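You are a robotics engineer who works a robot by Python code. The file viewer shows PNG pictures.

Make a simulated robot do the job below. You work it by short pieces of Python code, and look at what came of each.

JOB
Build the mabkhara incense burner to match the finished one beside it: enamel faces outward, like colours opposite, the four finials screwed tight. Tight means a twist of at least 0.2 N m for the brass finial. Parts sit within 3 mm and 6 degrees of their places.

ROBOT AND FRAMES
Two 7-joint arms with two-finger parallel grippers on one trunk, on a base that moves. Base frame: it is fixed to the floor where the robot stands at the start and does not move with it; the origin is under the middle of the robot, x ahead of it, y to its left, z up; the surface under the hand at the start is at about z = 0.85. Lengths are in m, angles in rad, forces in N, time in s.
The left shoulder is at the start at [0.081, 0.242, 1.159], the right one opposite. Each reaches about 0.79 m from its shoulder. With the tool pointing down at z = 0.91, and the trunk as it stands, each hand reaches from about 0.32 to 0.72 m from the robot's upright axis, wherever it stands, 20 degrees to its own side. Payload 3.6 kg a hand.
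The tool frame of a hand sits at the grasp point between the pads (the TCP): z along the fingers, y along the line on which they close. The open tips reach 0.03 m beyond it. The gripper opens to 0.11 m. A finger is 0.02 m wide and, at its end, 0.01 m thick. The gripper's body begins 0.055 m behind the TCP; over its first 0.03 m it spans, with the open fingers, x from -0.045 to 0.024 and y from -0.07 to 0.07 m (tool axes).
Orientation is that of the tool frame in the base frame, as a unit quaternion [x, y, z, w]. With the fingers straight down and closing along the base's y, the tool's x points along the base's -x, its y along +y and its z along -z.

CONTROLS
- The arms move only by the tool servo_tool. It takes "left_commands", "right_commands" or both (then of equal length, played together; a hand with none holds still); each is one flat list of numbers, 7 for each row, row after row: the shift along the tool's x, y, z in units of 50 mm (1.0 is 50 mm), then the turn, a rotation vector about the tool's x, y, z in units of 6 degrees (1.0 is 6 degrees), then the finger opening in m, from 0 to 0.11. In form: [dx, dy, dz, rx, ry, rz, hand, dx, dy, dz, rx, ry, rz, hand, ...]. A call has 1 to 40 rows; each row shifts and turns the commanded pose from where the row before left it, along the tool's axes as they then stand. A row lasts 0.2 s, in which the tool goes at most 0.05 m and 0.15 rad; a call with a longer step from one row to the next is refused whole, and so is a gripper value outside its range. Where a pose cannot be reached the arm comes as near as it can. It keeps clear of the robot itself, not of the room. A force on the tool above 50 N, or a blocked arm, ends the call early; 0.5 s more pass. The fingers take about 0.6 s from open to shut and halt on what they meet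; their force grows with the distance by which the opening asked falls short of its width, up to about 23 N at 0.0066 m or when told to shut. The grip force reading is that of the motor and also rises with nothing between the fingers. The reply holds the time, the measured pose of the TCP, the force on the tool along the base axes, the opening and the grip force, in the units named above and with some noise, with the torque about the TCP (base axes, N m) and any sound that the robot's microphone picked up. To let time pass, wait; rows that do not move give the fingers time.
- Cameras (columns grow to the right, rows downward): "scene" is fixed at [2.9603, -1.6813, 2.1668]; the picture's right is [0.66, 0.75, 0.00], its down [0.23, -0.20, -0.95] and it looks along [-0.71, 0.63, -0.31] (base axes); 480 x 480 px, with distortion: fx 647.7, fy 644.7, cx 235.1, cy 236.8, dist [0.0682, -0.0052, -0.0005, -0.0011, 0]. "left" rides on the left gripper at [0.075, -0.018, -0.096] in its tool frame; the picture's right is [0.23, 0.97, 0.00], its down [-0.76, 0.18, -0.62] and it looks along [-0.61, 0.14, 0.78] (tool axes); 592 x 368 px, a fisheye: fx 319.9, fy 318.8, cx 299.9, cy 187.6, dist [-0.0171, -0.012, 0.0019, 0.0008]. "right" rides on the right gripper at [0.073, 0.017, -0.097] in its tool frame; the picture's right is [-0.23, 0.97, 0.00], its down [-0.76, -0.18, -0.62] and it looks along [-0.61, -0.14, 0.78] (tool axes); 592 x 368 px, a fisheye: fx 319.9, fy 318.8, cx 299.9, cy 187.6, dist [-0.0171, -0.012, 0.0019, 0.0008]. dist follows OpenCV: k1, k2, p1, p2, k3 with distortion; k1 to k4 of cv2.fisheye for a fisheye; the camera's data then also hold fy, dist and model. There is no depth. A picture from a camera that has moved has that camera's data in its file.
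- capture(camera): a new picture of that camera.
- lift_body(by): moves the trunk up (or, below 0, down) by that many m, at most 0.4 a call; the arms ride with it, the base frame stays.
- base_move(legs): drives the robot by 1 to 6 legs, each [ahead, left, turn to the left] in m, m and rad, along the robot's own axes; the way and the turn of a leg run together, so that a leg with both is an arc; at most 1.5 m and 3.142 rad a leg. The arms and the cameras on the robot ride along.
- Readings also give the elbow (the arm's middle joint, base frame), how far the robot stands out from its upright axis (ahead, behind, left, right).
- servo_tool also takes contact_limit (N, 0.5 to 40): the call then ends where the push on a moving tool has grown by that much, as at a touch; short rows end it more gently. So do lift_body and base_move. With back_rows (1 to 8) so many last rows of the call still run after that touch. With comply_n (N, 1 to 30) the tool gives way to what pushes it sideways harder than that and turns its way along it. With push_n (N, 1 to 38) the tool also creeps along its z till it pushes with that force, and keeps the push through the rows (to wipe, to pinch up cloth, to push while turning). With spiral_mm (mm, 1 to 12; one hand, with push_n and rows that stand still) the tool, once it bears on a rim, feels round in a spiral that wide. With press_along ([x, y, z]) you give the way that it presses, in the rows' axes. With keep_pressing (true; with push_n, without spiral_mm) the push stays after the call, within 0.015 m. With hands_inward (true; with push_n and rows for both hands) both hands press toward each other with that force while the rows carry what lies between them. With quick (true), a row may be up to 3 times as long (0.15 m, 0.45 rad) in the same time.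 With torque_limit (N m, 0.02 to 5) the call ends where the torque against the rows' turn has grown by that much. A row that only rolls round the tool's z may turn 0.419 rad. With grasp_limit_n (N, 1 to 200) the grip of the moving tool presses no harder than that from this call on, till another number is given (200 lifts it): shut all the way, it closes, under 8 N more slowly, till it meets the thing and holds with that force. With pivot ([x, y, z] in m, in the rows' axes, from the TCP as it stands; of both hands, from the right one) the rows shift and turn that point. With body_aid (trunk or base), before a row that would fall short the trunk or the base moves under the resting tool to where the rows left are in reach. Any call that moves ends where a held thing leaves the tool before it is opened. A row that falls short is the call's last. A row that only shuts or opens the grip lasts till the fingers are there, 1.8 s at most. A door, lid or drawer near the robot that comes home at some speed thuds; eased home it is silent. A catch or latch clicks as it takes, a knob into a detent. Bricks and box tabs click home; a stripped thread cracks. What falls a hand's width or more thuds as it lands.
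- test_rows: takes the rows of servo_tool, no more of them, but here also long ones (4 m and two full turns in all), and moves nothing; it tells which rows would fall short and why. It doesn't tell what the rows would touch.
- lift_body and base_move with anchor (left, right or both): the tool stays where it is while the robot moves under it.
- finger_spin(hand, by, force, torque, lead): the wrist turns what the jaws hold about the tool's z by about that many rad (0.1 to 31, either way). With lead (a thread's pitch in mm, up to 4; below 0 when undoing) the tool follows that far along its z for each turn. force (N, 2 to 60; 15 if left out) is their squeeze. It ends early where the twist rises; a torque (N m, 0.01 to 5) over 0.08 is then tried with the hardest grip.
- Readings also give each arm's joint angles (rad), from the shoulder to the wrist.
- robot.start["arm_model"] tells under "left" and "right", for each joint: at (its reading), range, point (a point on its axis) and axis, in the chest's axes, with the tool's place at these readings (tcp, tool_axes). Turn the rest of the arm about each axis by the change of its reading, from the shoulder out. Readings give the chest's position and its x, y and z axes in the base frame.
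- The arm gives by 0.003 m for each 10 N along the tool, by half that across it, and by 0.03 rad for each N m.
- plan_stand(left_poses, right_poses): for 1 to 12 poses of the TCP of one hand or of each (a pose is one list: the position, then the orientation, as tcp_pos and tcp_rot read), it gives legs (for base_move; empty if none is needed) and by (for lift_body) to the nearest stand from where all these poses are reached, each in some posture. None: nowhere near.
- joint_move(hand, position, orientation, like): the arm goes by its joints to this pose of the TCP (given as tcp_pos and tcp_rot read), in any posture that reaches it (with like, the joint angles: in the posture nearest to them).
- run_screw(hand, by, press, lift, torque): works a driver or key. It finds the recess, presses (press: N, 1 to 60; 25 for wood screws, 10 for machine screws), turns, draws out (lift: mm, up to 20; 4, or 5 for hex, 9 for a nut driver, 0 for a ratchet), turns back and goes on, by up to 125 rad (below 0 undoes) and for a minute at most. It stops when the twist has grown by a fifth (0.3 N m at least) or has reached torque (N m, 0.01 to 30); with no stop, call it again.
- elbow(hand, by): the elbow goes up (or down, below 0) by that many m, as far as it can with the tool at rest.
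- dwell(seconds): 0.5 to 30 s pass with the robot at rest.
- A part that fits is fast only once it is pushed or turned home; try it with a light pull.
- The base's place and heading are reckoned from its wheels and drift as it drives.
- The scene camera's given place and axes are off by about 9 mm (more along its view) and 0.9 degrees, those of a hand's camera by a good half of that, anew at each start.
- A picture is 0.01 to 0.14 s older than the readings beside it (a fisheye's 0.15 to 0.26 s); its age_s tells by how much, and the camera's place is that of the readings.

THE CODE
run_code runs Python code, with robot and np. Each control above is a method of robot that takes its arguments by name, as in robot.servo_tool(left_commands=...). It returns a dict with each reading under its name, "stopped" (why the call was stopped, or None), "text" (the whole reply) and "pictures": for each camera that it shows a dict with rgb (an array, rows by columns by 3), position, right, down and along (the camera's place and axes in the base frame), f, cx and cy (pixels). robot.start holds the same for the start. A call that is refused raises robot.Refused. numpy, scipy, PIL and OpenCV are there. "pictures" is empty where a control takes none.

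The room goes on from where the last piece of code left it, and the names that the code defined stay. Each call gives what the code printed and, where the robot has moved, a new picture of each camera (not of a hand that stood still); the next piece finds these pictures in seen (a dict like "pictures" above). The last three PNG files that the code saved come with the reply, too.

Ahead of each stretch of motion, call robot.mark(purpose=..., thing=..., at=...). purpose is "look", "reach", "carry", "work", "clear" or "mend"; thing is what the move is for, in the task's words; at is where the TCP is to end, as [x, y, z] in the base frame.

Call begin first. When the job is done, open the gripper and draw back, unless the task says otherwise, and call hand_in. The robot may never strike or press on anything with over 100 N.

Request:
begin()

```text
The code runs in /workdir/runs/start0.
t: 0.0
left_tcp_pos: [0.3414, 0.0723, 1.1715]
left_tcp_rot: [-0.001, 1.0, -0.001, -0.001]
left_contact_force: [-0.5, 0.6, 0.3]
left_ft_torque: [-0.01, -0.02, 0.04]
left_gripper_width: 0.1102
left_gripper_force: 0.0
left_joint angles: [2.236, 0.463, -1.381, 2.011, -1.73, 2.142, -2.241]
left_elbow: [0.3389, 0.3571, 1.301]
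right_tcp_pos: [0.2907, -0.1911, 1.1462]
right_tcp_rot: [0.001, 1.0, 0.001, -0.001]
right_contact_force: [0.5, 0.1, 0.9]
right_ft_torque: [0.01, 0.03, 0.0]
right_gripper_width: 0.11
right_gripper_force: 0.1
right_joint angles: [2.115, 0.888, -1.208, 2.375, -1.754, 2.293, -2.361]
right_elbow: [0.2773, -0.4669, 1.2474]
trunk travel left (down, up): [-0.275, 0.488]
robot x, y, heading: [-0.0022, 0.0008, -0.003]
stands out: [0.415, 0.279, 0.417, 0.537]
chest position: [0.0612, -0.0003, 1.162]
chest axes: [[0.9852, 0.0, -0.1713], [0.0, 1.0, 0.0001], [0.1713, -0.0001, 0.9852]]
at 0 s; pictures: scene, right, left
```

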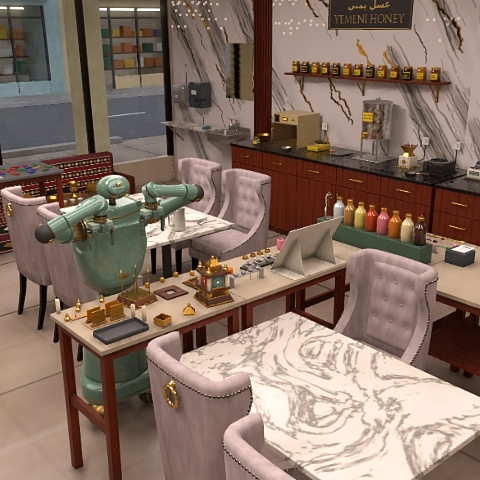

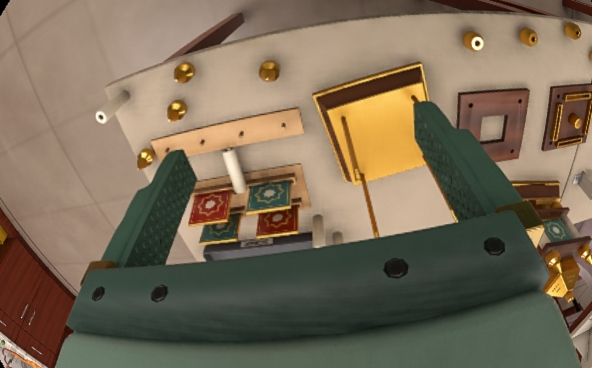

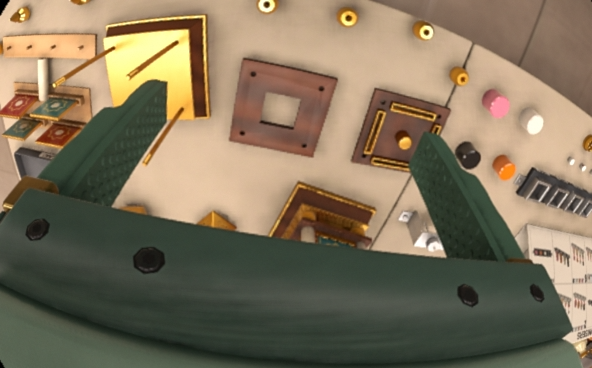

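```python
from PIL import Image
import cv2, json
print(robot.start.keys())
P=robot.start['pictures']
for k,v in P.items():
    print(k,{a:(b if a!='rgb' else b.shape) for a,b in v.items()})
def save(rgb,name,box=None,s=3):
    im=Image.fromarray(rgb)
    if box: im=im.crop(box)
    im=im.resize((int(im.width*s),int(im.height*s)),Image.LANCZOS)
    im.save(name)
save(P['scene']['rgb'],'s.png',(40,220,300,380),5)
save(P['left']['rgb'],'l.png',None,2.5)
save(P['right']['rgb'],'r.png',None,2.5)
print(robot.start['arm_model'])
```

```text
dict_keys(['stopped', 'text', 't', 'left_tcp_pos', 'left_tcp_rot', 'left_contact_force', 'left_ft_torque', 'left_gripper_width', 'left_gripper_force', 'left_joint angles', 'left_elbow', 'right_tcp_pos', 'right_tcp_rot', 'right_contact_force', 'right_ft_torque', 'right_gripper_width', 'right_gripper_force', 'right_joint angles', 'right_elbow', 'trunk travel left (down, up)', 'robot x, y, heading', 'stands out', 'chest position', 'chest axes', 'pictures', 'arm_model'])
scene {'position': array([ 2.9603, -1.6813,  2.1668]), 'right': array([0.6626, 0.7489, 0.    ]), 'down': array([ 0.2311, -0.2045, -0.9512]), 'along': array([-0.7124,  0.6303, -0.3086]), 'f': 647.7, 'cx': 235.1, 'cy': 236.8, 'fy': 644.7, 'dist': array([ 0.0682, -0.0052, -0.0005, -0.0011,  0.    ]), 'model': 'radial', 'age_s': 0.124, 'rgb': (480, 480, 3)}
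right {'position': array([ 0.2181, -0.1738,  1.2426]), 'right': array([2.263e-01, 9.741e-01, 8.000e-04]), 'down': array([ 0.7619, -0.1776,  0.6229]), 'along': array([ 0.6069, -0.1403, -0.7823]), 'f': 319.9, 'cx': 299.9, 'cy': 187.6, 'fy': 318.8, 'dist': array([-0.0171, -0.012 ,  0.0019,  0.0008]), 'model': 'fisheye', 'age_s': 0.229, 'rgb': (368, 592, 3)}
left {'position': array([0.2647, 0.0541, 1.2669]), 'right': array([-2.302e-01,  9.731e-01, -8.000e-04]), 'down': array([0.7621, 0.1808, 0.6217]), 'along': array([ 0.6051,  0.1425, -0.7833]), 'f': 319.9, 'cx': 299.9, 'cy': 187.6, 'fy': 318.8, 'dist': array([-0.0171, -0.012 ,  0.0019,  0.0008]), 'model': 'fisheye', 'age_s': 0.232, 'rgb': (368, 592, 3)}
{'left': {'at': [2.23524, 0.46164, -1.38108, 2.01114, -1.73032, 2.14169, -2.241], 'range': [[-1.15192, 2.96706], [-0.40143, 2.56563], [-2.56563, 2.56563], [0.03491, 2.51327], [-2.86234, 2.86234], [-2.86234, 2.86234], [-3.00197, 3.00197]], 'point': [[0.0194, 0.1738, 0.0002], [0.0194, 0.2418, 0.0002], [0.0853, 0.2835, 0.0519], [0.2459, 0.3551, 0.1847], [0.2586, 0.2652, 0.2177], [0.2401, 0.0722, 0.2457], [0.2495, 0.0721, 0.1915]], 'axis': [[0.0, -1.0, 0.0001], [-0.617, 0.0001, 0.787], [-0.7046, -0.4455, -0.5524], [0.6721, -0.169, -0.721], [0.0942, 0.9852, -0.1431], [0.5826, 0.5401, 0.6073], [-0.1705, 0.002, 0.9854]], 'slides': [False, False, False, False, False, False, False], 'tcp': [0.2725, 0.0718, 0.0585], 'tool_axes': [[-0.9854, -0.0019, -0.1705], [-0.0015, 1.0, -0.0023], [0.1705, -0.002, -0.9854]]}, 'right': {'at': [2.11551, 0.8882, -1.20812, 2.37557, -1.75423, 2.29354, -2.36161], 'range': [[-1.15192, 2.96706], [-0.40143, 2.56563], [-2.56563, 2.56563], [0.03491, 2.51327], [-2.86234, 2.86234], [-2.86234, 2.86234], [-3.00197, 3.00197]], 'point': [[0.0194, -0.1736, 0.0002], [0.0194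, -0.2416, 0.0002], [0.0699, -0.3143, 0.0308], [0.2004, -0.4665, 0.1221], [0.2125, -0.3806, 0.1647], [0.1956, -0.191, 0.2108], [0.205, -0.191, 0.1566]], 'axis': [[0.0, -1.0, 0.0001], [0.5186, -0.0001, -0.855], [0.5393, -0.776, 0.3271], [-0.7202, -0.2237, 0.6567], [-0.0862, 0.9681, 0.2354], [-0.5154, 0.6157, -0.5961], [0.1701, 0.0008, -0.9854]], 'slides': [False, False, False, False, False, False, False], 'tcp': [0.228, -0.1909, 0.0235], 'tool_axes': [[-0.9854, -0.0005, -0.1701], [-0.0007, 1.0, 0.0007], [0.1701, 0.0008, -0.9854]]}}
at 0 s; pictures: s.png, l.png, r.png
```

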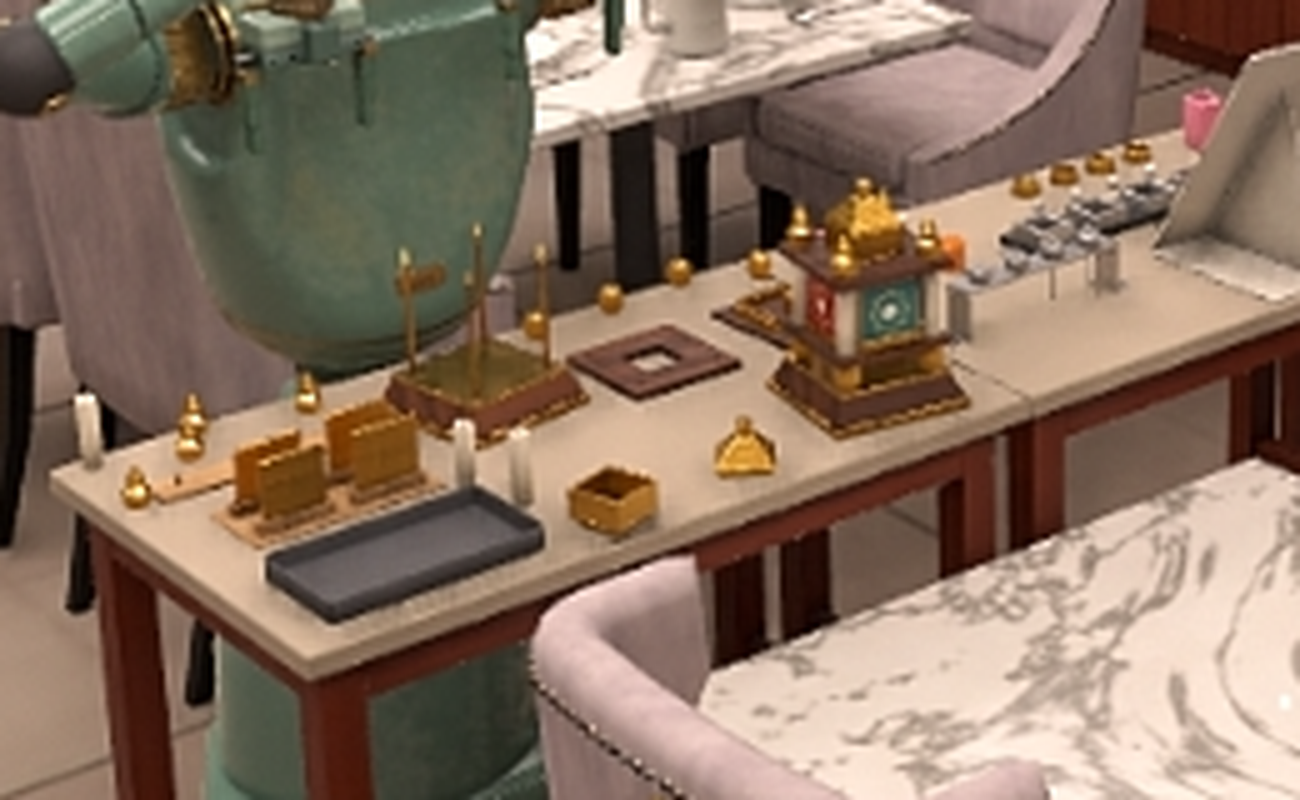

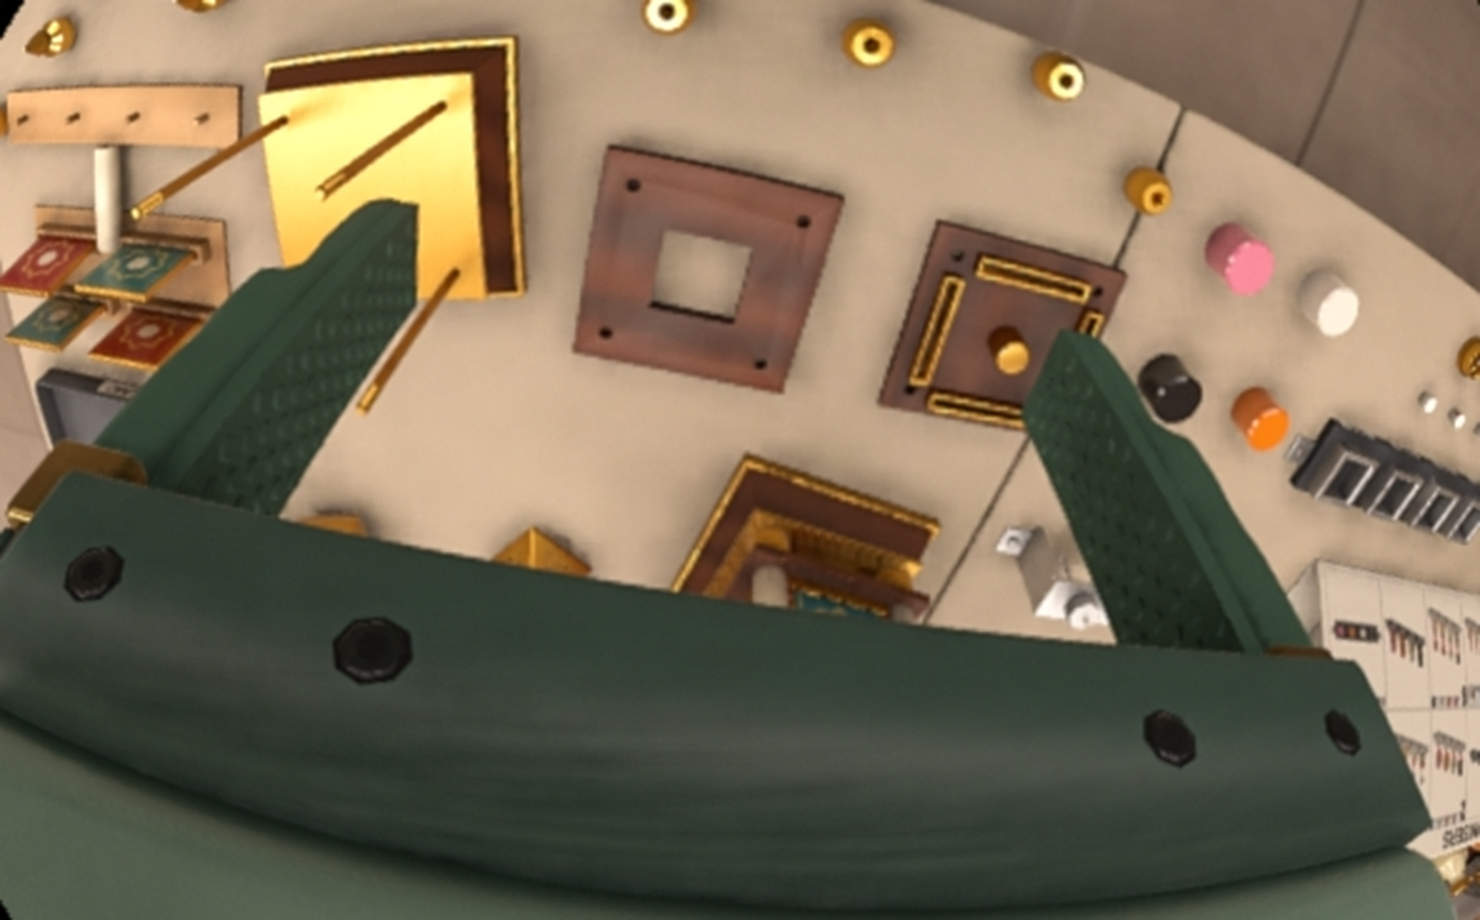

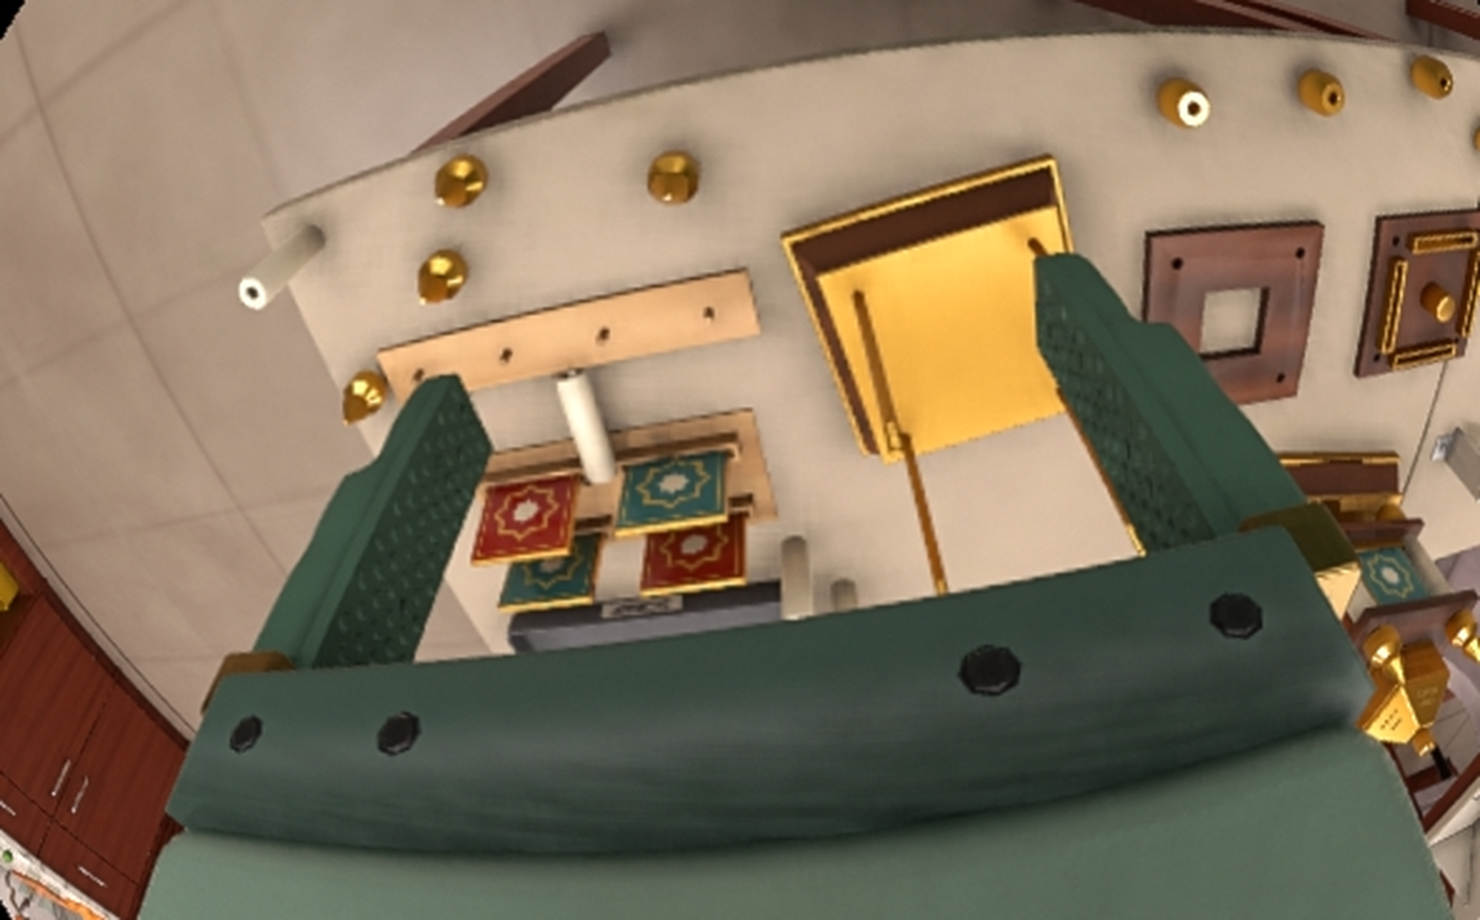

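```python
from scipy.spatial.transform import Rotation as Rot
from PIL import ImageDraw
np.set_printoptions(precision=4,suppress=True,linewidth=150)
def camR(c): 
    R=np.stack([c['right'],c['down'],c['along']],1)
    u,_,vt=np.linalg.svd(R); return u@vt
def proj(c,X):
    X=np.asarray(X,float); sh=X.shape[:-1]
    p=(X.reshape(-1,3)-c['position'])@camR(c)
    d=c['dist']
    if c['model']=='fisheye':
        r=np.hypot(p[:,0],p[:,1])+1e-12; th=np.arctan2(r,p[:,2])
        td=th*(1+d[0]*th**2+d[1]*th**4+d[2]*th**6+d[3]*th**8)
        x=p[:,0]/r*td; y=p[:,1]/r*td
    else:
        a=p[:,0]/p[:,2]; b=p[:,1]/p[:,2]; r2=a*a+b*b
        k=1+d[0]*r2+d[1]*r2**2+d[4]*r2**3
        x=a*k+2*d[2]*a*b+d[3]*(r2+2*a*a); y=b*k+d[2]*(r2+2*b*b)+2*d[3]*a*b
    return np.stack([c['f']*x+c['cx'],c['fy']*y+c['cy']],-1).reshape(sh+(2,))
def ray(c,uv):
    x=(uv[0]-c['cx'])/c['f']; y=(uv[1]-c['cy'])/c['fy']; d=c['dist']
    if c['model']=='fisheye':
        td=np.hypot(x,y)+1e-12; th=td
        for _ in range(20): th=td/(1+d[0]*th**2+d[1]*th**4+d[2]*th**6+d[3]*th**8)
        v=np.array([x/td*np.sin(th),y/td*np.sin(th),np.cos(th)])
    else:
        a,b=x,y
        for _ in range(20):
            r2=a*a+b*b;k=1+d[0]*r2+d[1]*r2**2
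            a=(x-2*d[2]*a*b-d[3]*(r2+2*a*a))/k; b=(y-d[2]*(r2+2*b*b)-2*d[3]*a*b)/k
        v=np.array([a,b,1.]);v/=np.linalg.norm(v)
    return camR(c)@v
def onz(c,uv,z):
    v=ray(c,uv); return c['position']+v*(z-c['position'][2])/v[2]
def tri(obs):
    A=np.zeros((3,3));b=np.zeros(3)
    for c,uv in obs:
        v=ray(c,uv);M=np.eye(3)-np.outer(v,v);A+=M;b+=M@c['position']
    X=np.linalg.solve(A,b)
    return X,[np.round(proj(c,X)-uv,1) for c,uv in obs]
def ortho(c,z,xr,yr,ppm,name=None,grid=0.05):
    xs=np.arange(xr[1],xr[0],-1/ppm); ys=np.arange(yr[1],yr[0],-1/ppm)
    X,Y=np.meshgrid(xs,ys,indexing='ij')
    uv=proj(c,np.stack([X,Y,np.full_like(X,z)],-1)).astype(np.float32)
    im=Image.fromarray(cv2.remap(c['rgb'],uv[...,0],uv[...,1],cv2.INTER_CUBIC))
    if grid:
        d=ImageDraw.Draw(im,'RGBA')
        for x in np.arange(np.ceil(xr[0]/grid)*grid,xr[1],grid):
            v=(xr[1]-x)*ppm; d.line([(0,v),(im.width,v)],fill=(0,255,255,70)); d.text((2,v),'%.3f'%x,fill=(0,0,255))
        for y in np.arange(np.ceil(yr[0]/grid)*grid,yr[1],grid):
            u=(yr[1]-y)*ppm; d.line([(u,0),(u,im.height)],fill=(0,255,255,70)); d.text((u,2),'%.3f'%y,fill=(0,0,255))
    if name: im.save(name)
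    return im
def avg(cam,n=8):
    L=[robot.capture(camera=cam)['pictures'][cam] for _ in range(n)]
    c=dict(L[-1]); c['rgb']=np.mean([l['rgb'].astype(float) for l in L],0).round().astype(np.uint8)
    for k in ['position','right','down','along']: c[k]=np.mean([l[k] for l in L],0)
    return c
S0=avg('scene');L0=avg('left');R0=avg('right')
print(L0['position'],R0['position'])
ortho(L0,0.85,(0.15,0.65),(-0.45,0.45),1600,'l.png')
ortho(R0,0.85,(0.15,0.65),(-0.55,0.35),1600,'r.png')
save(S0['rgb'],'s.png',(150,245,250,325),12)
print(robot.capture(camera='left')['text'])
```

```text
[0.2647 0.0541 1.2669] [ 0.2181 -0.1738  1.2426]
taken
at 0 s; pictures: l.png, r.png, s.png
```

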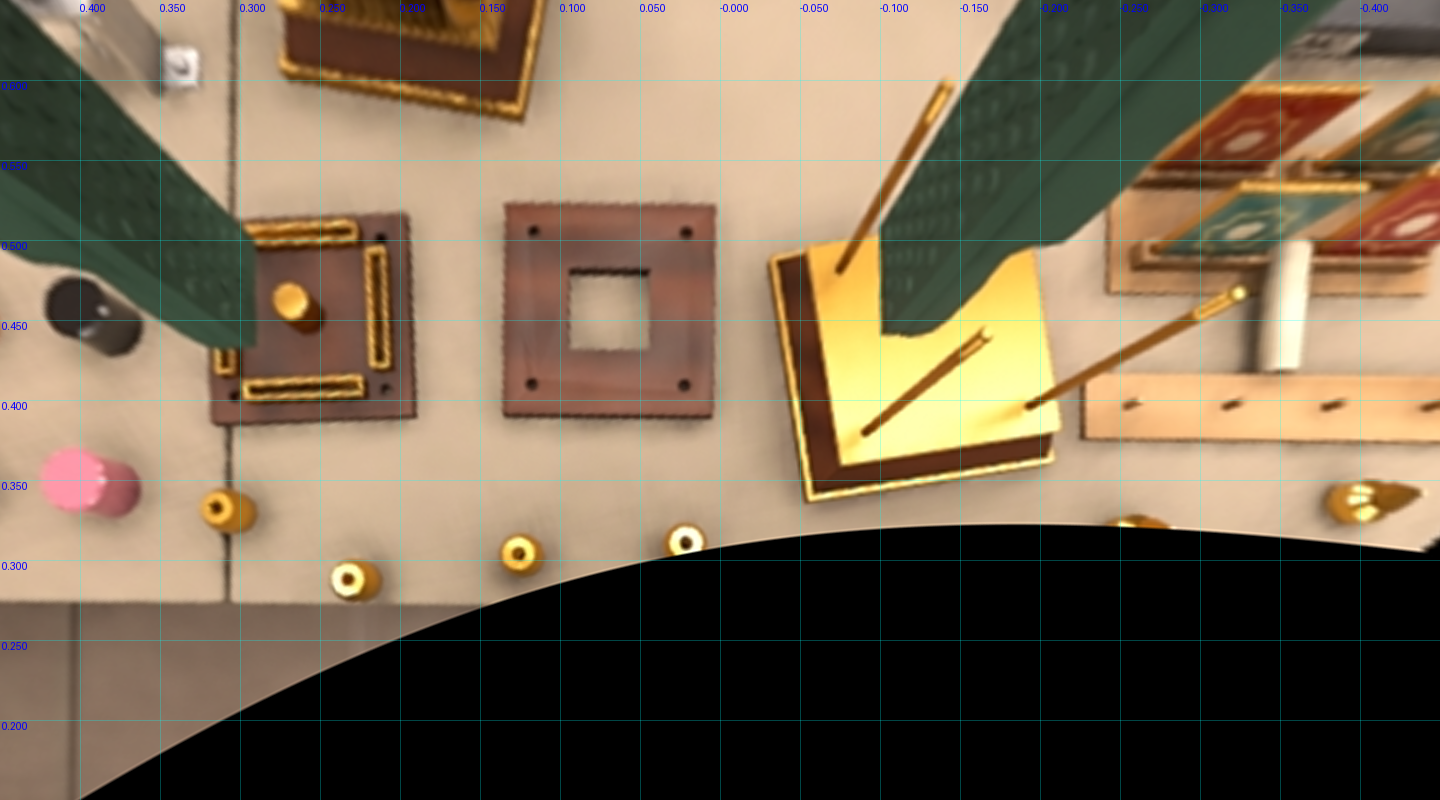

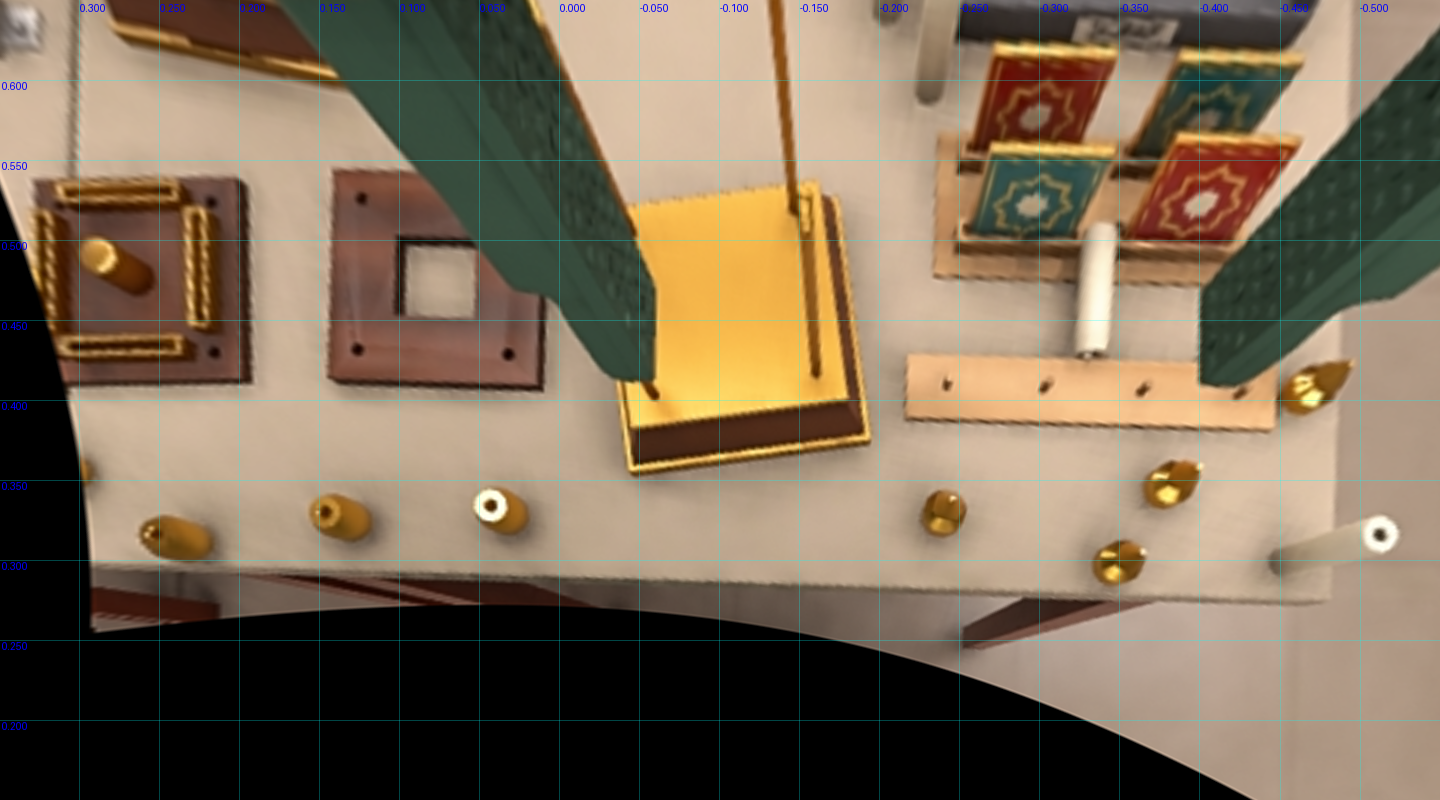

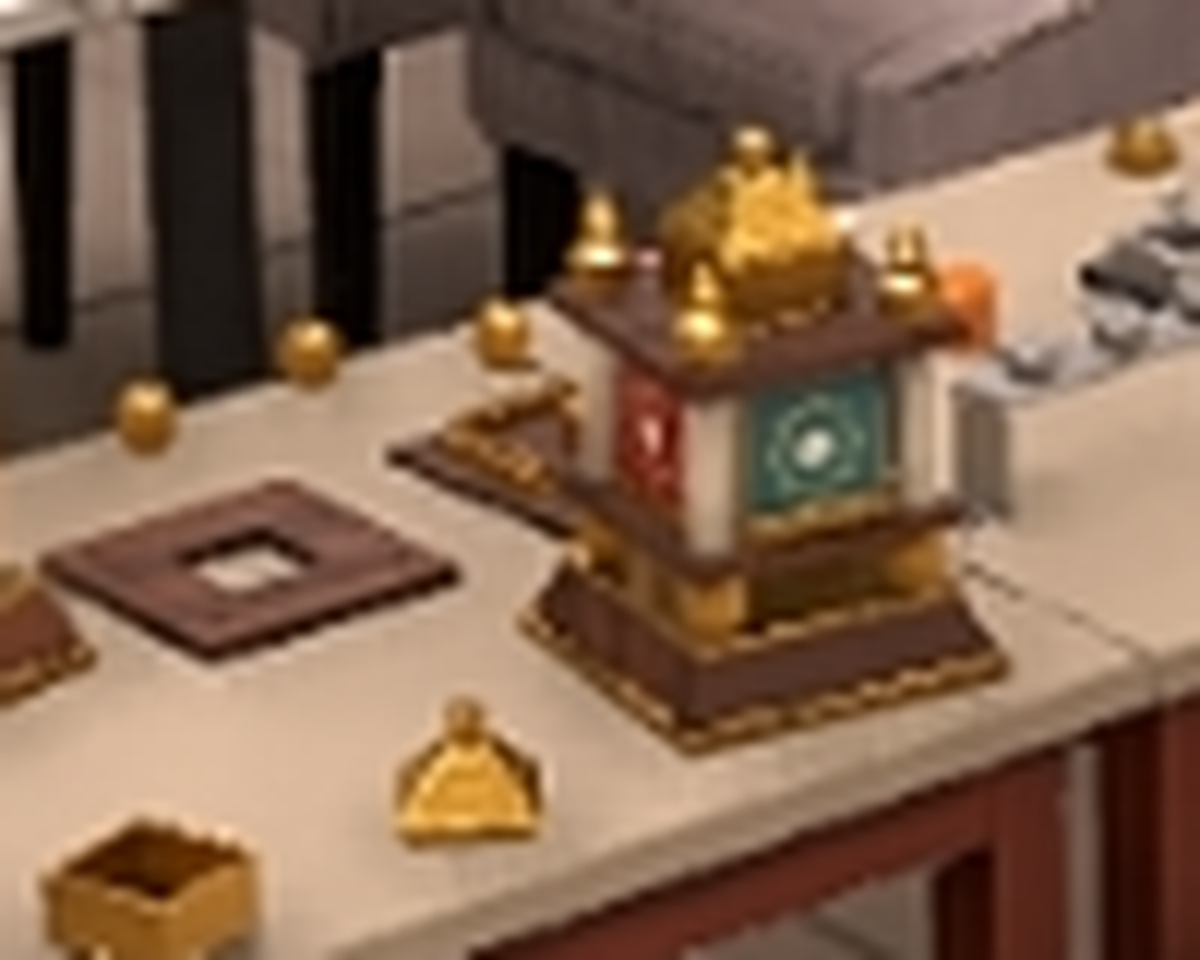

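```python
def q(u,v,s=2.5): return np.array([(u+.5)/s-.5,(v+.5)/s-.5])
pairs={'th_nr':((633,186),(1177,264)),'th_nl':((803,221),(1299,253)),'th_fl':((760,364),(1280,378)),
'mh_nr':((958,257),(1396,241)),'mh_fr':((910,389),(1377,357)),
'rb_nr':((285,121),(858,294)),'rb_nl':((443,105),(1033,241)),'rt_nr':((137,213),(895,445)),
'b1':((666,12),(1191,108)),'b2':((871,45),(1333,97)),'b3':((1065,80),(1445,82)),'knob':((1012,356),(1442,308)),
'base_nl':((516,38),(1053,156)),'base_nr':((266,64),(783,237)),'peg1':((200,121),(710,317))}
for k,(a,b) in pairs.items():
    print(k,*tri([(L0,q(*a)),(R0,q(*b))]))
def qs(u,v): return np.array([40+(u+.5)/5-.5,220+(v+.5)/5-.5])
for k,uv in {'top_c':(655,360),'bowl':(614,520),'lid':(745,468),'col2':(465,485),'col3':(522,500),'col1':(92,465),'fin_base_fr':(838,437),'fin_base_fl':(970,405),'fin_base_nr':(768,385),'b1':(536,335),'base_fr':(478,447)}.items():
    print(k,onz(S0,qs(*uv),0.85))
import inspect
print([m for m in dir(robot) if not m.startswith('_')])
```

```text
th_nr [0.4099 0.0221 0.8715] [array([-2.6,  4.9]), array([ 0.6, -5.1])]
th_nl [0.4123 0.1126 0.8686] [array([-3.4,  5.7]), array([ 0.9, -5.7])]
th_fl [0.5058 0.1128 0.8645] [array([-2.5,  4.6]), array([ 0.6, -4.7])]
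mh_nr [0.4114 0.2014 0.8665] [array([-3.6,  5.6]), array([ 1.1, -5.6])]
mh_fr [0.5041 0.2065 0.8614] [array([-3.,  5.]), array([ 0.8, -5.1])]
rb_nr [ 0.3831 -0.1605  0.9071] [array([-1.4,  2.9]), array([ 0.2, -3.5])]
rb_nl [ 0.3704 -0.0734  0.9042] [array([-2.2,  4.4]), array([ 0.5, -4.9])]
rt_nr [ 0.382  -0.1619  1.0291] [array([-0.8,  1.8]), array([ 0.1, -2.2])]
b1 [0.3146 0.0221 0.8891] [array([-3.3,  5.8]), array([ 0.9, -6.1])]
b2 [0.3091 0.1164 0.8904] [array([-4.2,  6.3]), array([ 1.3, -6.3])]
b3 [0.2953 0.2102 0.8941] [array([-4.8,  6.2]), array([ 1.7, -6.1])]
knob [0.4586 0.2514 0.8781] [array([-3.9,  5.9]), array([ 1.2, -5.8])]
base_nl [ 0.3396 -0.0497  0.873 ] [array([-2.4,  4.7]), array([ 0.5, -5.2])]
base_nr [ 0.3585 -0.1899  0.8807] [array([-1.2,  2.5]), array([ 0.2, -3.1])]
peg1 [ 0.3915 -0.2344  0.8851] [array([-1. ,  2.2]), array([ 0.1, -2.6])]
top_c [0.3945 0.1398 0.85  ]
bowl [ 0.6805 -0.1153  0.85  ]
lid [0.67   0.0458 0.85  ]
col2 [ 0.5233 -0.1762  0.85  ]
col3 [ 0.5873 -0.1546  0.85  ]
col1 [ 0.2456 -0.4171  0.85  ]
fin_base_fr [0.6731 0.1588 0.85  ]
fin_base_fl [0.7004 0.3081 0.85  ]
fin_base_nr [0.5249 0.1871 0.85  ]
b1 [0.2549 0.0861 0.85  ]
base_fr [ 0.4575 -0.1187  0.85  ]
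['Refused', 'start']
at 0 s; pictures: none, as the robot has not moved
```

```python
from scipy.spatial.transform import Slerp, RotationSpline
from scipy.interpolate import CubicSpline, PchipInterpolator
D0=Rot.from_quat([0,1,0,0])
def ori(yaw=0,tilt=0,roll=0):
    return Rot.from_euler('z',yaw,degrees=True)*Rot.from_euler('y',-tilt,degrees=True)*Rot.from_euler('x',roll,degrees=True)*D0
ST={'last':robot.start}
CMD={h:[np.array(robot.start[h+'_tcp_pos']),Rot.from_quat(robot.start[h+'_tcp_rot']),0.11] for h in ('left','right')}
CAMN={'left':(np.array([0.075,-0.018,-0.096])),'right':np.array([0.073,0.017,-0.097])}
def meas(h,r=None):
    r=r or ST['last']; return np.array(r[h+'_tcp_pos']),Rot.from_quat(r[h+'_tcp_rot'])
def path(start,wps,v=0.035,w=0.11,n=None,ease=True):
    # smooth path through waypoints (pos,rot,grip); returns poses per row
    pts=[start]+[list(x) for x in wps]
    for i in range(1,len(pts)):
        for j in range(3):
            if pts[i][j] is None: pts[i][j]=pts[i-1][j]
    Pp=np.array([p[0] for p in pts],float); Rr=Rot.concatenate([p[1] for p in pts]); G=np.array([p[2] for p in pts])
    d=np.array([max(np.linalg.norm(Pp[i+1]-Pp[i])/v,(Rr[i].inv()*Rr[i+1]).magnitude()/w,0.3) for i in range(len(pts)-1)])
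    T=np.r_[0,np.cumsum(d)]
    fp=PchipInterpolator(T,Pp) ; fr=Slerp(T,Rr)
    N=n or int(np.ceil(T[-1]))+(1 if ease else 0)
    while True:
        sp=np.ones(N)
        if ease and N>=3: sp[0]=0.6; sp[-1]=0.4
        if ease and N>=6: sp[-2]=0.75
        t=np.clip(np.cumsum(sp)/sp.sum()*T[-1],0,T[-1])
        out=[(fp(x),fr(x),float(np.interp(x,T,G))) for x in t]
        pr=[start]+out
        if all(np.linalg.norm(b[0]-a[0])<0.049 and (a[1].inv()*b[1]).magnitude()<0.147 for a,b in zip(pr,pr[1:])): return out
        N+=1
def rows(start,poses):
    o=[];p,R=start[0],start[1]
    for p2,R2,g in poses:
        o+=list(R.inv().apply(p2-p)/0.05)+list((R.inv()*R2).as_rotvec()/np.radians(6))+[float(np.clip(g,0,0.11))]
        p,R=p2,R2
    return [float(x) for x in o]
def rep(r,hs):
    for h in hs:
        p,R=meas(h,r); e=(R*CMD[h][1].inv()).as_rotvec()
        print(h,'p',p,'err mm',np.round((p-CMD[h][0])*1e3,1),'deg',np.round(np.degrees(e),2),'F',r[h+'_contact_force'],'T',r[h+'_ft_torque'],'w',r[h+'_gripper_width'],'g',r[h+'_gripper_force'])
    print('t',r['t'],'stopped',r['stopped'])
    ex=[l for l in r['text'].split('\n') if not any(l.startswith(k) for k in ('t:','left_','right_','trunk travel','robot x','stands out','chest '))]
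    if ex: print('  >>',' | '.join(ex))
def go(left=None,right=None,v=0.035,w=0.11,hold=0,test=False,ease=True,**kw):
    W={h:x for h,x in (('left',left),('right',right)) if x is not None}
    PS={h:path(CMD[h],x,v,w,ease=ease) for h,x in W.items()}
    N=max(len(x) for x in PS.values())
    PS={h:(x if len(x)==N else path(CMD[h],W[h],v,w,n=N,ease=ease)) for h,x in PS.items()}
    N=max(len(x) for x in PS.values())
    PS={h:x+[x[-1]]*(N-len(x)+hold) for h,x in PS.items()}
    if test:
        r=robot.test_rows(**{h+'_commands':rows(CMD[h],x[:40]) for h,x in PS.items()}); print(N,r['text']); return r
    for i in range(0,N+hold,40):
        r=robot.servo_tool(**{h+'_commands':rows(CMD[h],x[i:i+40]) for h,x in PS.items()},**kw)
        for h,x in PS.items(): CMD[h]=list(x[i:i+40][-1])
        ST['last']=r
        if r['stopped']: break
    rep(r,W)
    if r['stopped']:
        for h in W: CMD[h][0],CMD[h][1]=meas(h,r)
    return r
LA=[([0.46,0.14,1.12],ori(5,28),0.11)]
RA=[([0.44,-0.36,1.10],ori(15,5),0.11)]
go(left=LA,right=RA,test=True)
```

```text
8 right hand would fall short: row 5, 6, 7, 8 (row 5: joint 7 at its end (1 is at the shoulder); short by 0.005 m and 0.0 rad; another posture of the arm reaches the last pose; with body_aid the robot looks for a place from which the rows are in reach)
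at 0 s; pictures: scene
```

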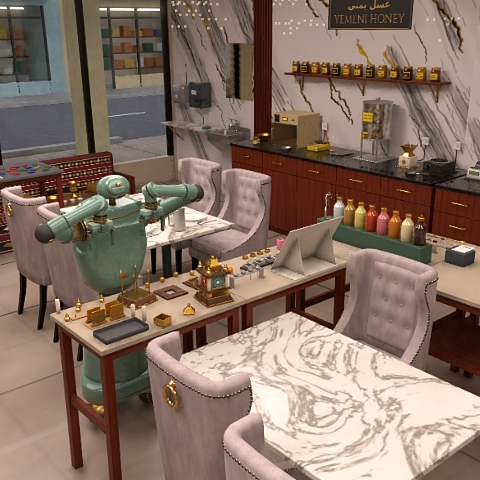

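```python
RA=[([0.42,-0.33,1.12],ori(-12,5),0.11)]
r=go(left=LA,right=RA,test=True)
if 'short' not in r['text']:
    robot.mark(purpose='look',thing='finished incense burner and the loose parts',at=[0.46,0.14,1.12])
    r=go(left=LA,right=RA)
    print(r['text'])
VIEWS={}
def shot(h,name,n=6):
    c=avg(h,n); c['hand']=h; c['tp'],c['tR']=meas(h); c['w']=ST['last'][h+'_gripper_width']; VIEWS[name]=c; return c
for h,c,nm in (('left',L0,'L0'),('right',R0,'R0')):
    c['hand']=h; c['tp'],c['tR']=meas(h,robot.start); c['w']=0.11; VIEWS[nm]=c
L1=shot('left','L1');R1=shot('right','R1')
for c in (L0,L1,R0,R1):
    print(c['tR'].inv().apply(c['position']-c['tp']),(c['tR'].inv()*Rot.from_matrix(camR(c))).as_rotvec())
save(L1['rgb'],'l.png',None,2.5);save(R1['rgb'],'r.png',None,2.5)
```

```text
7 every row is in reach
left p [0.4595 0.1402 1.1196] err mm [-0.5  0.2 -0.4] deg [ 0.08 -0.38 -0.03] F [1.0, 0.2, 0.7] T [-0.01, 0.0, -0.02] w 0.1102 g 0.1
right p [ 0.4211 -0.331   1.1192] err mm [ 1.1 -1.  -0.8] deg [ 0.04 -0.19  0.17] F [0.2, 0.0, 0.8] T [0.03, -0.01, 0.01] w 0.11 g 0.0
t 1.9 stopped None
  >> left joints allow a turn about the tool's z of: [0.873, -5.585] | right joints allow a turn about the tool's z of: [6.283, -0.175]
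t: 1.9
left_tcp_pos: [0.4595, 0.1402, 1.1196]
left_tcp_rot: [-0.042, 0.969, 0.011, 0.245]
left_contact_force: [1.0, 0.2, 0.7]
left_ft_torque: [-0.01, 0.0, -0.02]
left_gripper_width: 0.1102
left_gripper_force: 0.1
left_joint angles: [2.217, 0.681, -1.63, 2.164, -2.236, 1.897, -2.189]
left_elbow: [0.3128, 0.4146, 1.2752]
right_tcp_pos: [0.4211, -0.331, 1.1192]
right_tcp_rot: [0.103, 0.994, -0.004, 0.045]
right_contact_force: [0.2, 0.0, 0.8]
right_ft_torque: [0.03, -0.01, 0.01]
right_gripper_width: 0.11
right_gripper_force: 0.0
right_joint angles: [2.157, 1.197, -1.545, 2.033, -2.166, 2.302, -2.911]
right_elbow: [0.2067, -0.5222, 1.2154]
left joints allow a turn about the tool's z of: [0.873, -5.585]
right joints allow a turn about the tool's z of: [6.283, -0.175]
trunk travel left (down, up): [-0.275, 0.488]
robot x, y, heading: [-0.0022, 0.0008, -0.003]
stands out: [0.487, 0.279, 0.478, 0.588]
chest position: [0.061, -0.0002, 1.162]
chest axes: [[0.9852, 0.0, -0.1711], [0.0, 1.0, 0.0], [0.1711, 0.0, 0.9852]]
[ 0.0769 -0.0182 -0.0952] [-0.5684 -0.4496  1.2865]
[ 0.076  -0.018  -0.0955] [-0.5664 -0.4485  1.2872]
[ 0.0728  0.0173 -0.0962] [-0.4798 -0.604   1.7201]
[ 0.0724  0.0187 -0.0977] [-0.4804 -0.6038  1.7243]
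at 2 s; pictures: scene, right, left, l.png, r.png
```

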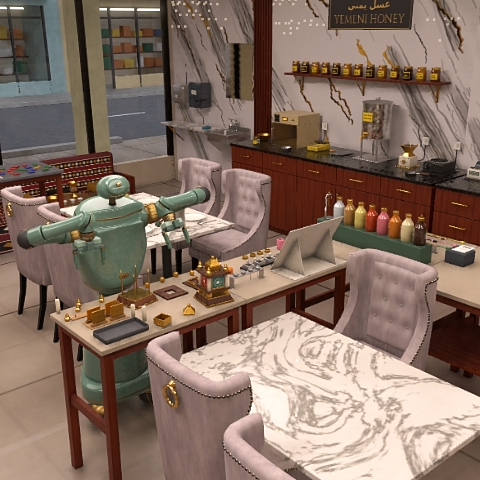

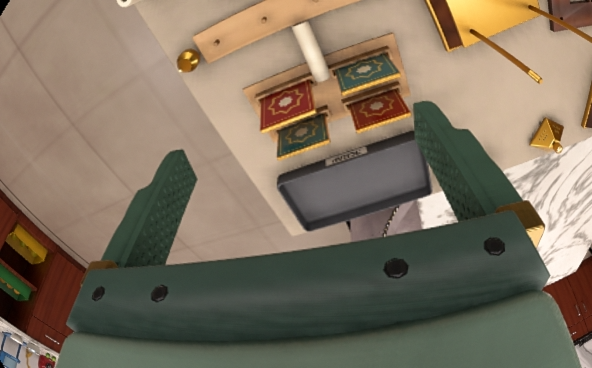

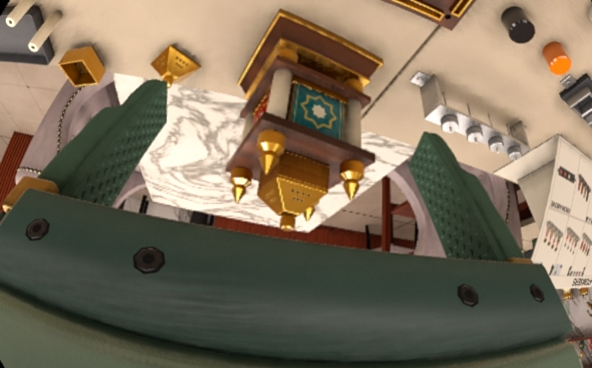

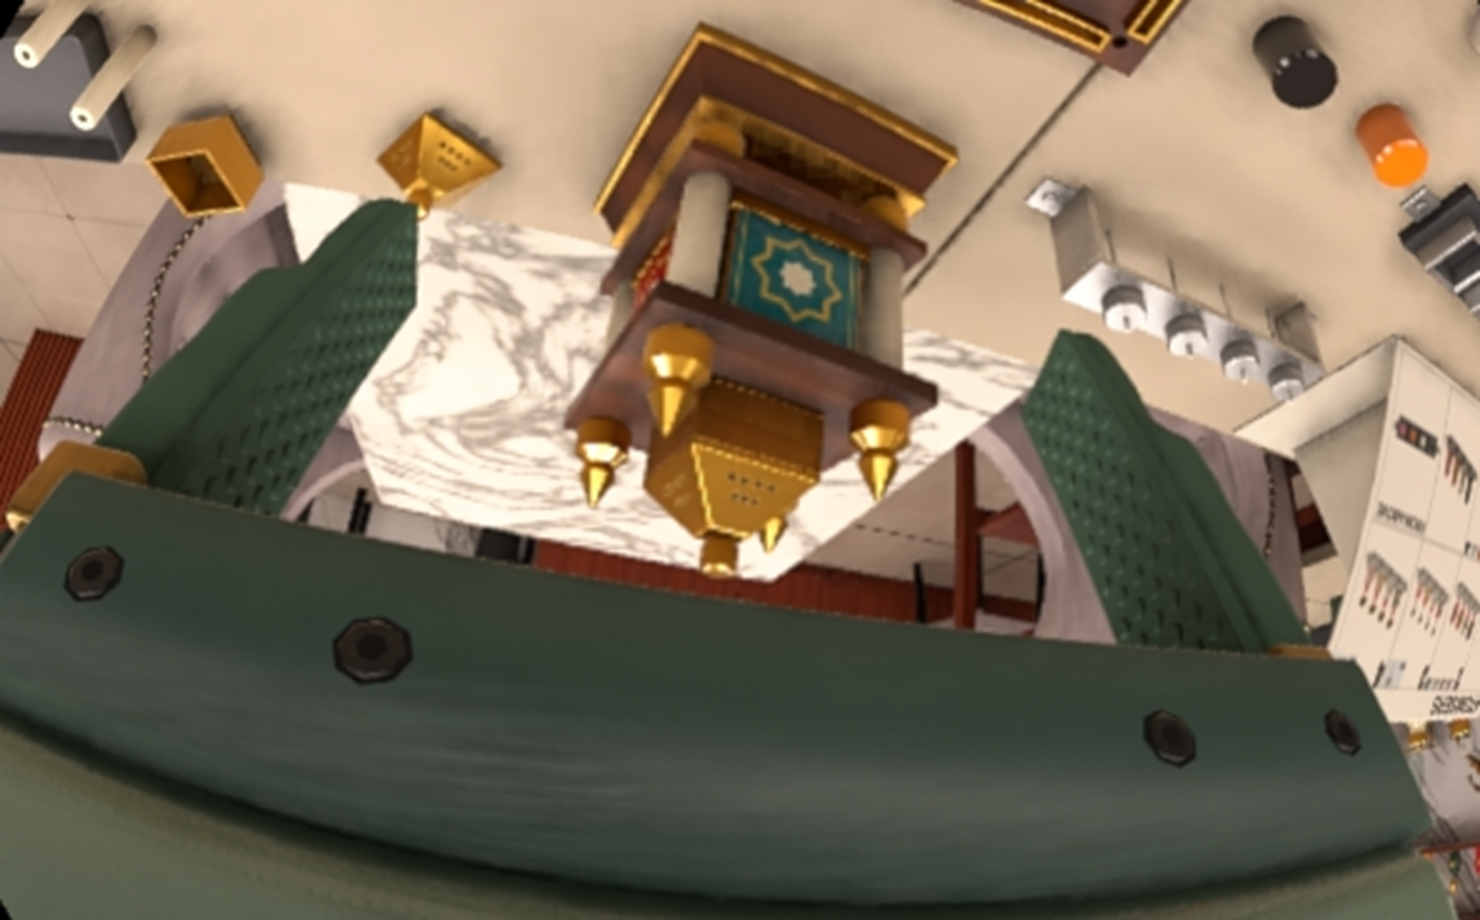

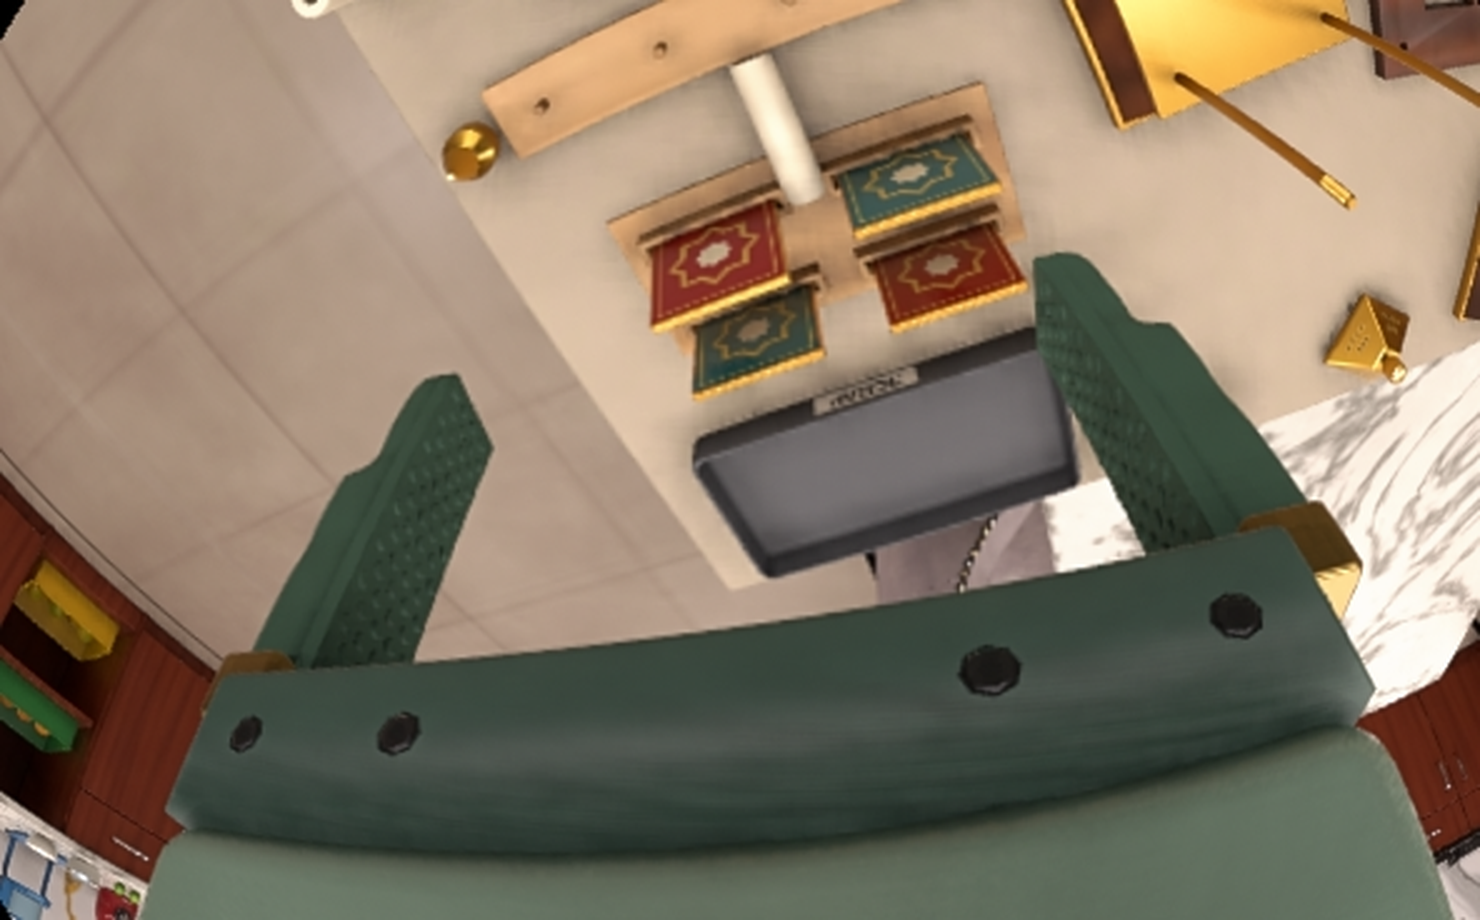

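```python
def virt(c,target,fov=0.1,px=900,up=(0,0,1),name=None,asp=1.0,interp=cv2.INTER_CUBIC):
    # virtual pinhole view from the camera's place, centred on target, fov = width in m at the target
    t=np.array(target,float)-c['position']; D=np.linalg.norm(t); a=t/D
    rr=np.cross(a,up); rr/=np.linalg.norm(rr); dd=np.cross(a,rr)
    H=int(px*asp); f=px*D/fov
    vc=dict(position=c['position'],right=rr,down=dd,along=a,f=f,fy=f,cx=(px-1)/2,cy=(H-1)/2,dist=np.zeros(5),model='radial')
    U,V=np.meshgrid(np.arange(px),np.arange(H))
    X=c['position']+a+((U-vc['cx'])/f)[...,None]*rr+((V-vc['cy'])/f)[...,None]*dd
    uv=proj(c,X).astype(np.float32)
    vc['rgb']=cv2.remap(c['rgb'],uv[...,0],uv[...,1],interp)
    if name: Image.fromarray(vc['rgb']).save(name)
    return vc
virt(L1,(0.65,0.19,0.96),0.26,1000,name='l.png',asp=1.1)
virt(R1,(0.62,-0.36,0.87),0.3,1000,name='r.png',asp=0.7)
virt(L1,(0.69,-0.08,0.87),0.32,1200,name='s.png',asp=0.5)
for i in range(4):
    r=robot.capture(camera='left'); c=r['pictures']['left']; print(c['position'],c['along'],c['right'],c['age_s'])
print(r.keys())
```

```text
[0.3492 0.1125 1.1675] [ 0.8892  0.2204 -0.4011] [-0.2844  0.9526 -0.1071] 0.243
[0.3492 0.1125 1.1675] [ 0.8892  0.2204 -0.4011] [-0.2844  0.9526 -0.1071] 0.243
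[0.3492 0.1125 1.1675] [ 0.8892  0.2204 -0.4011] [-0.2844  0.9526 -0.1071] 0.243
[0.3492 0.1125 1.1675] [ 0.8892  0.2204 -0.4011] [-0.2844  0.9526 -0.1071] 0.243
dict_keys(['stopped', 'text', 'taken', 'pictures'])
at 2 s; pictures: l.png, r.png, s.png
```

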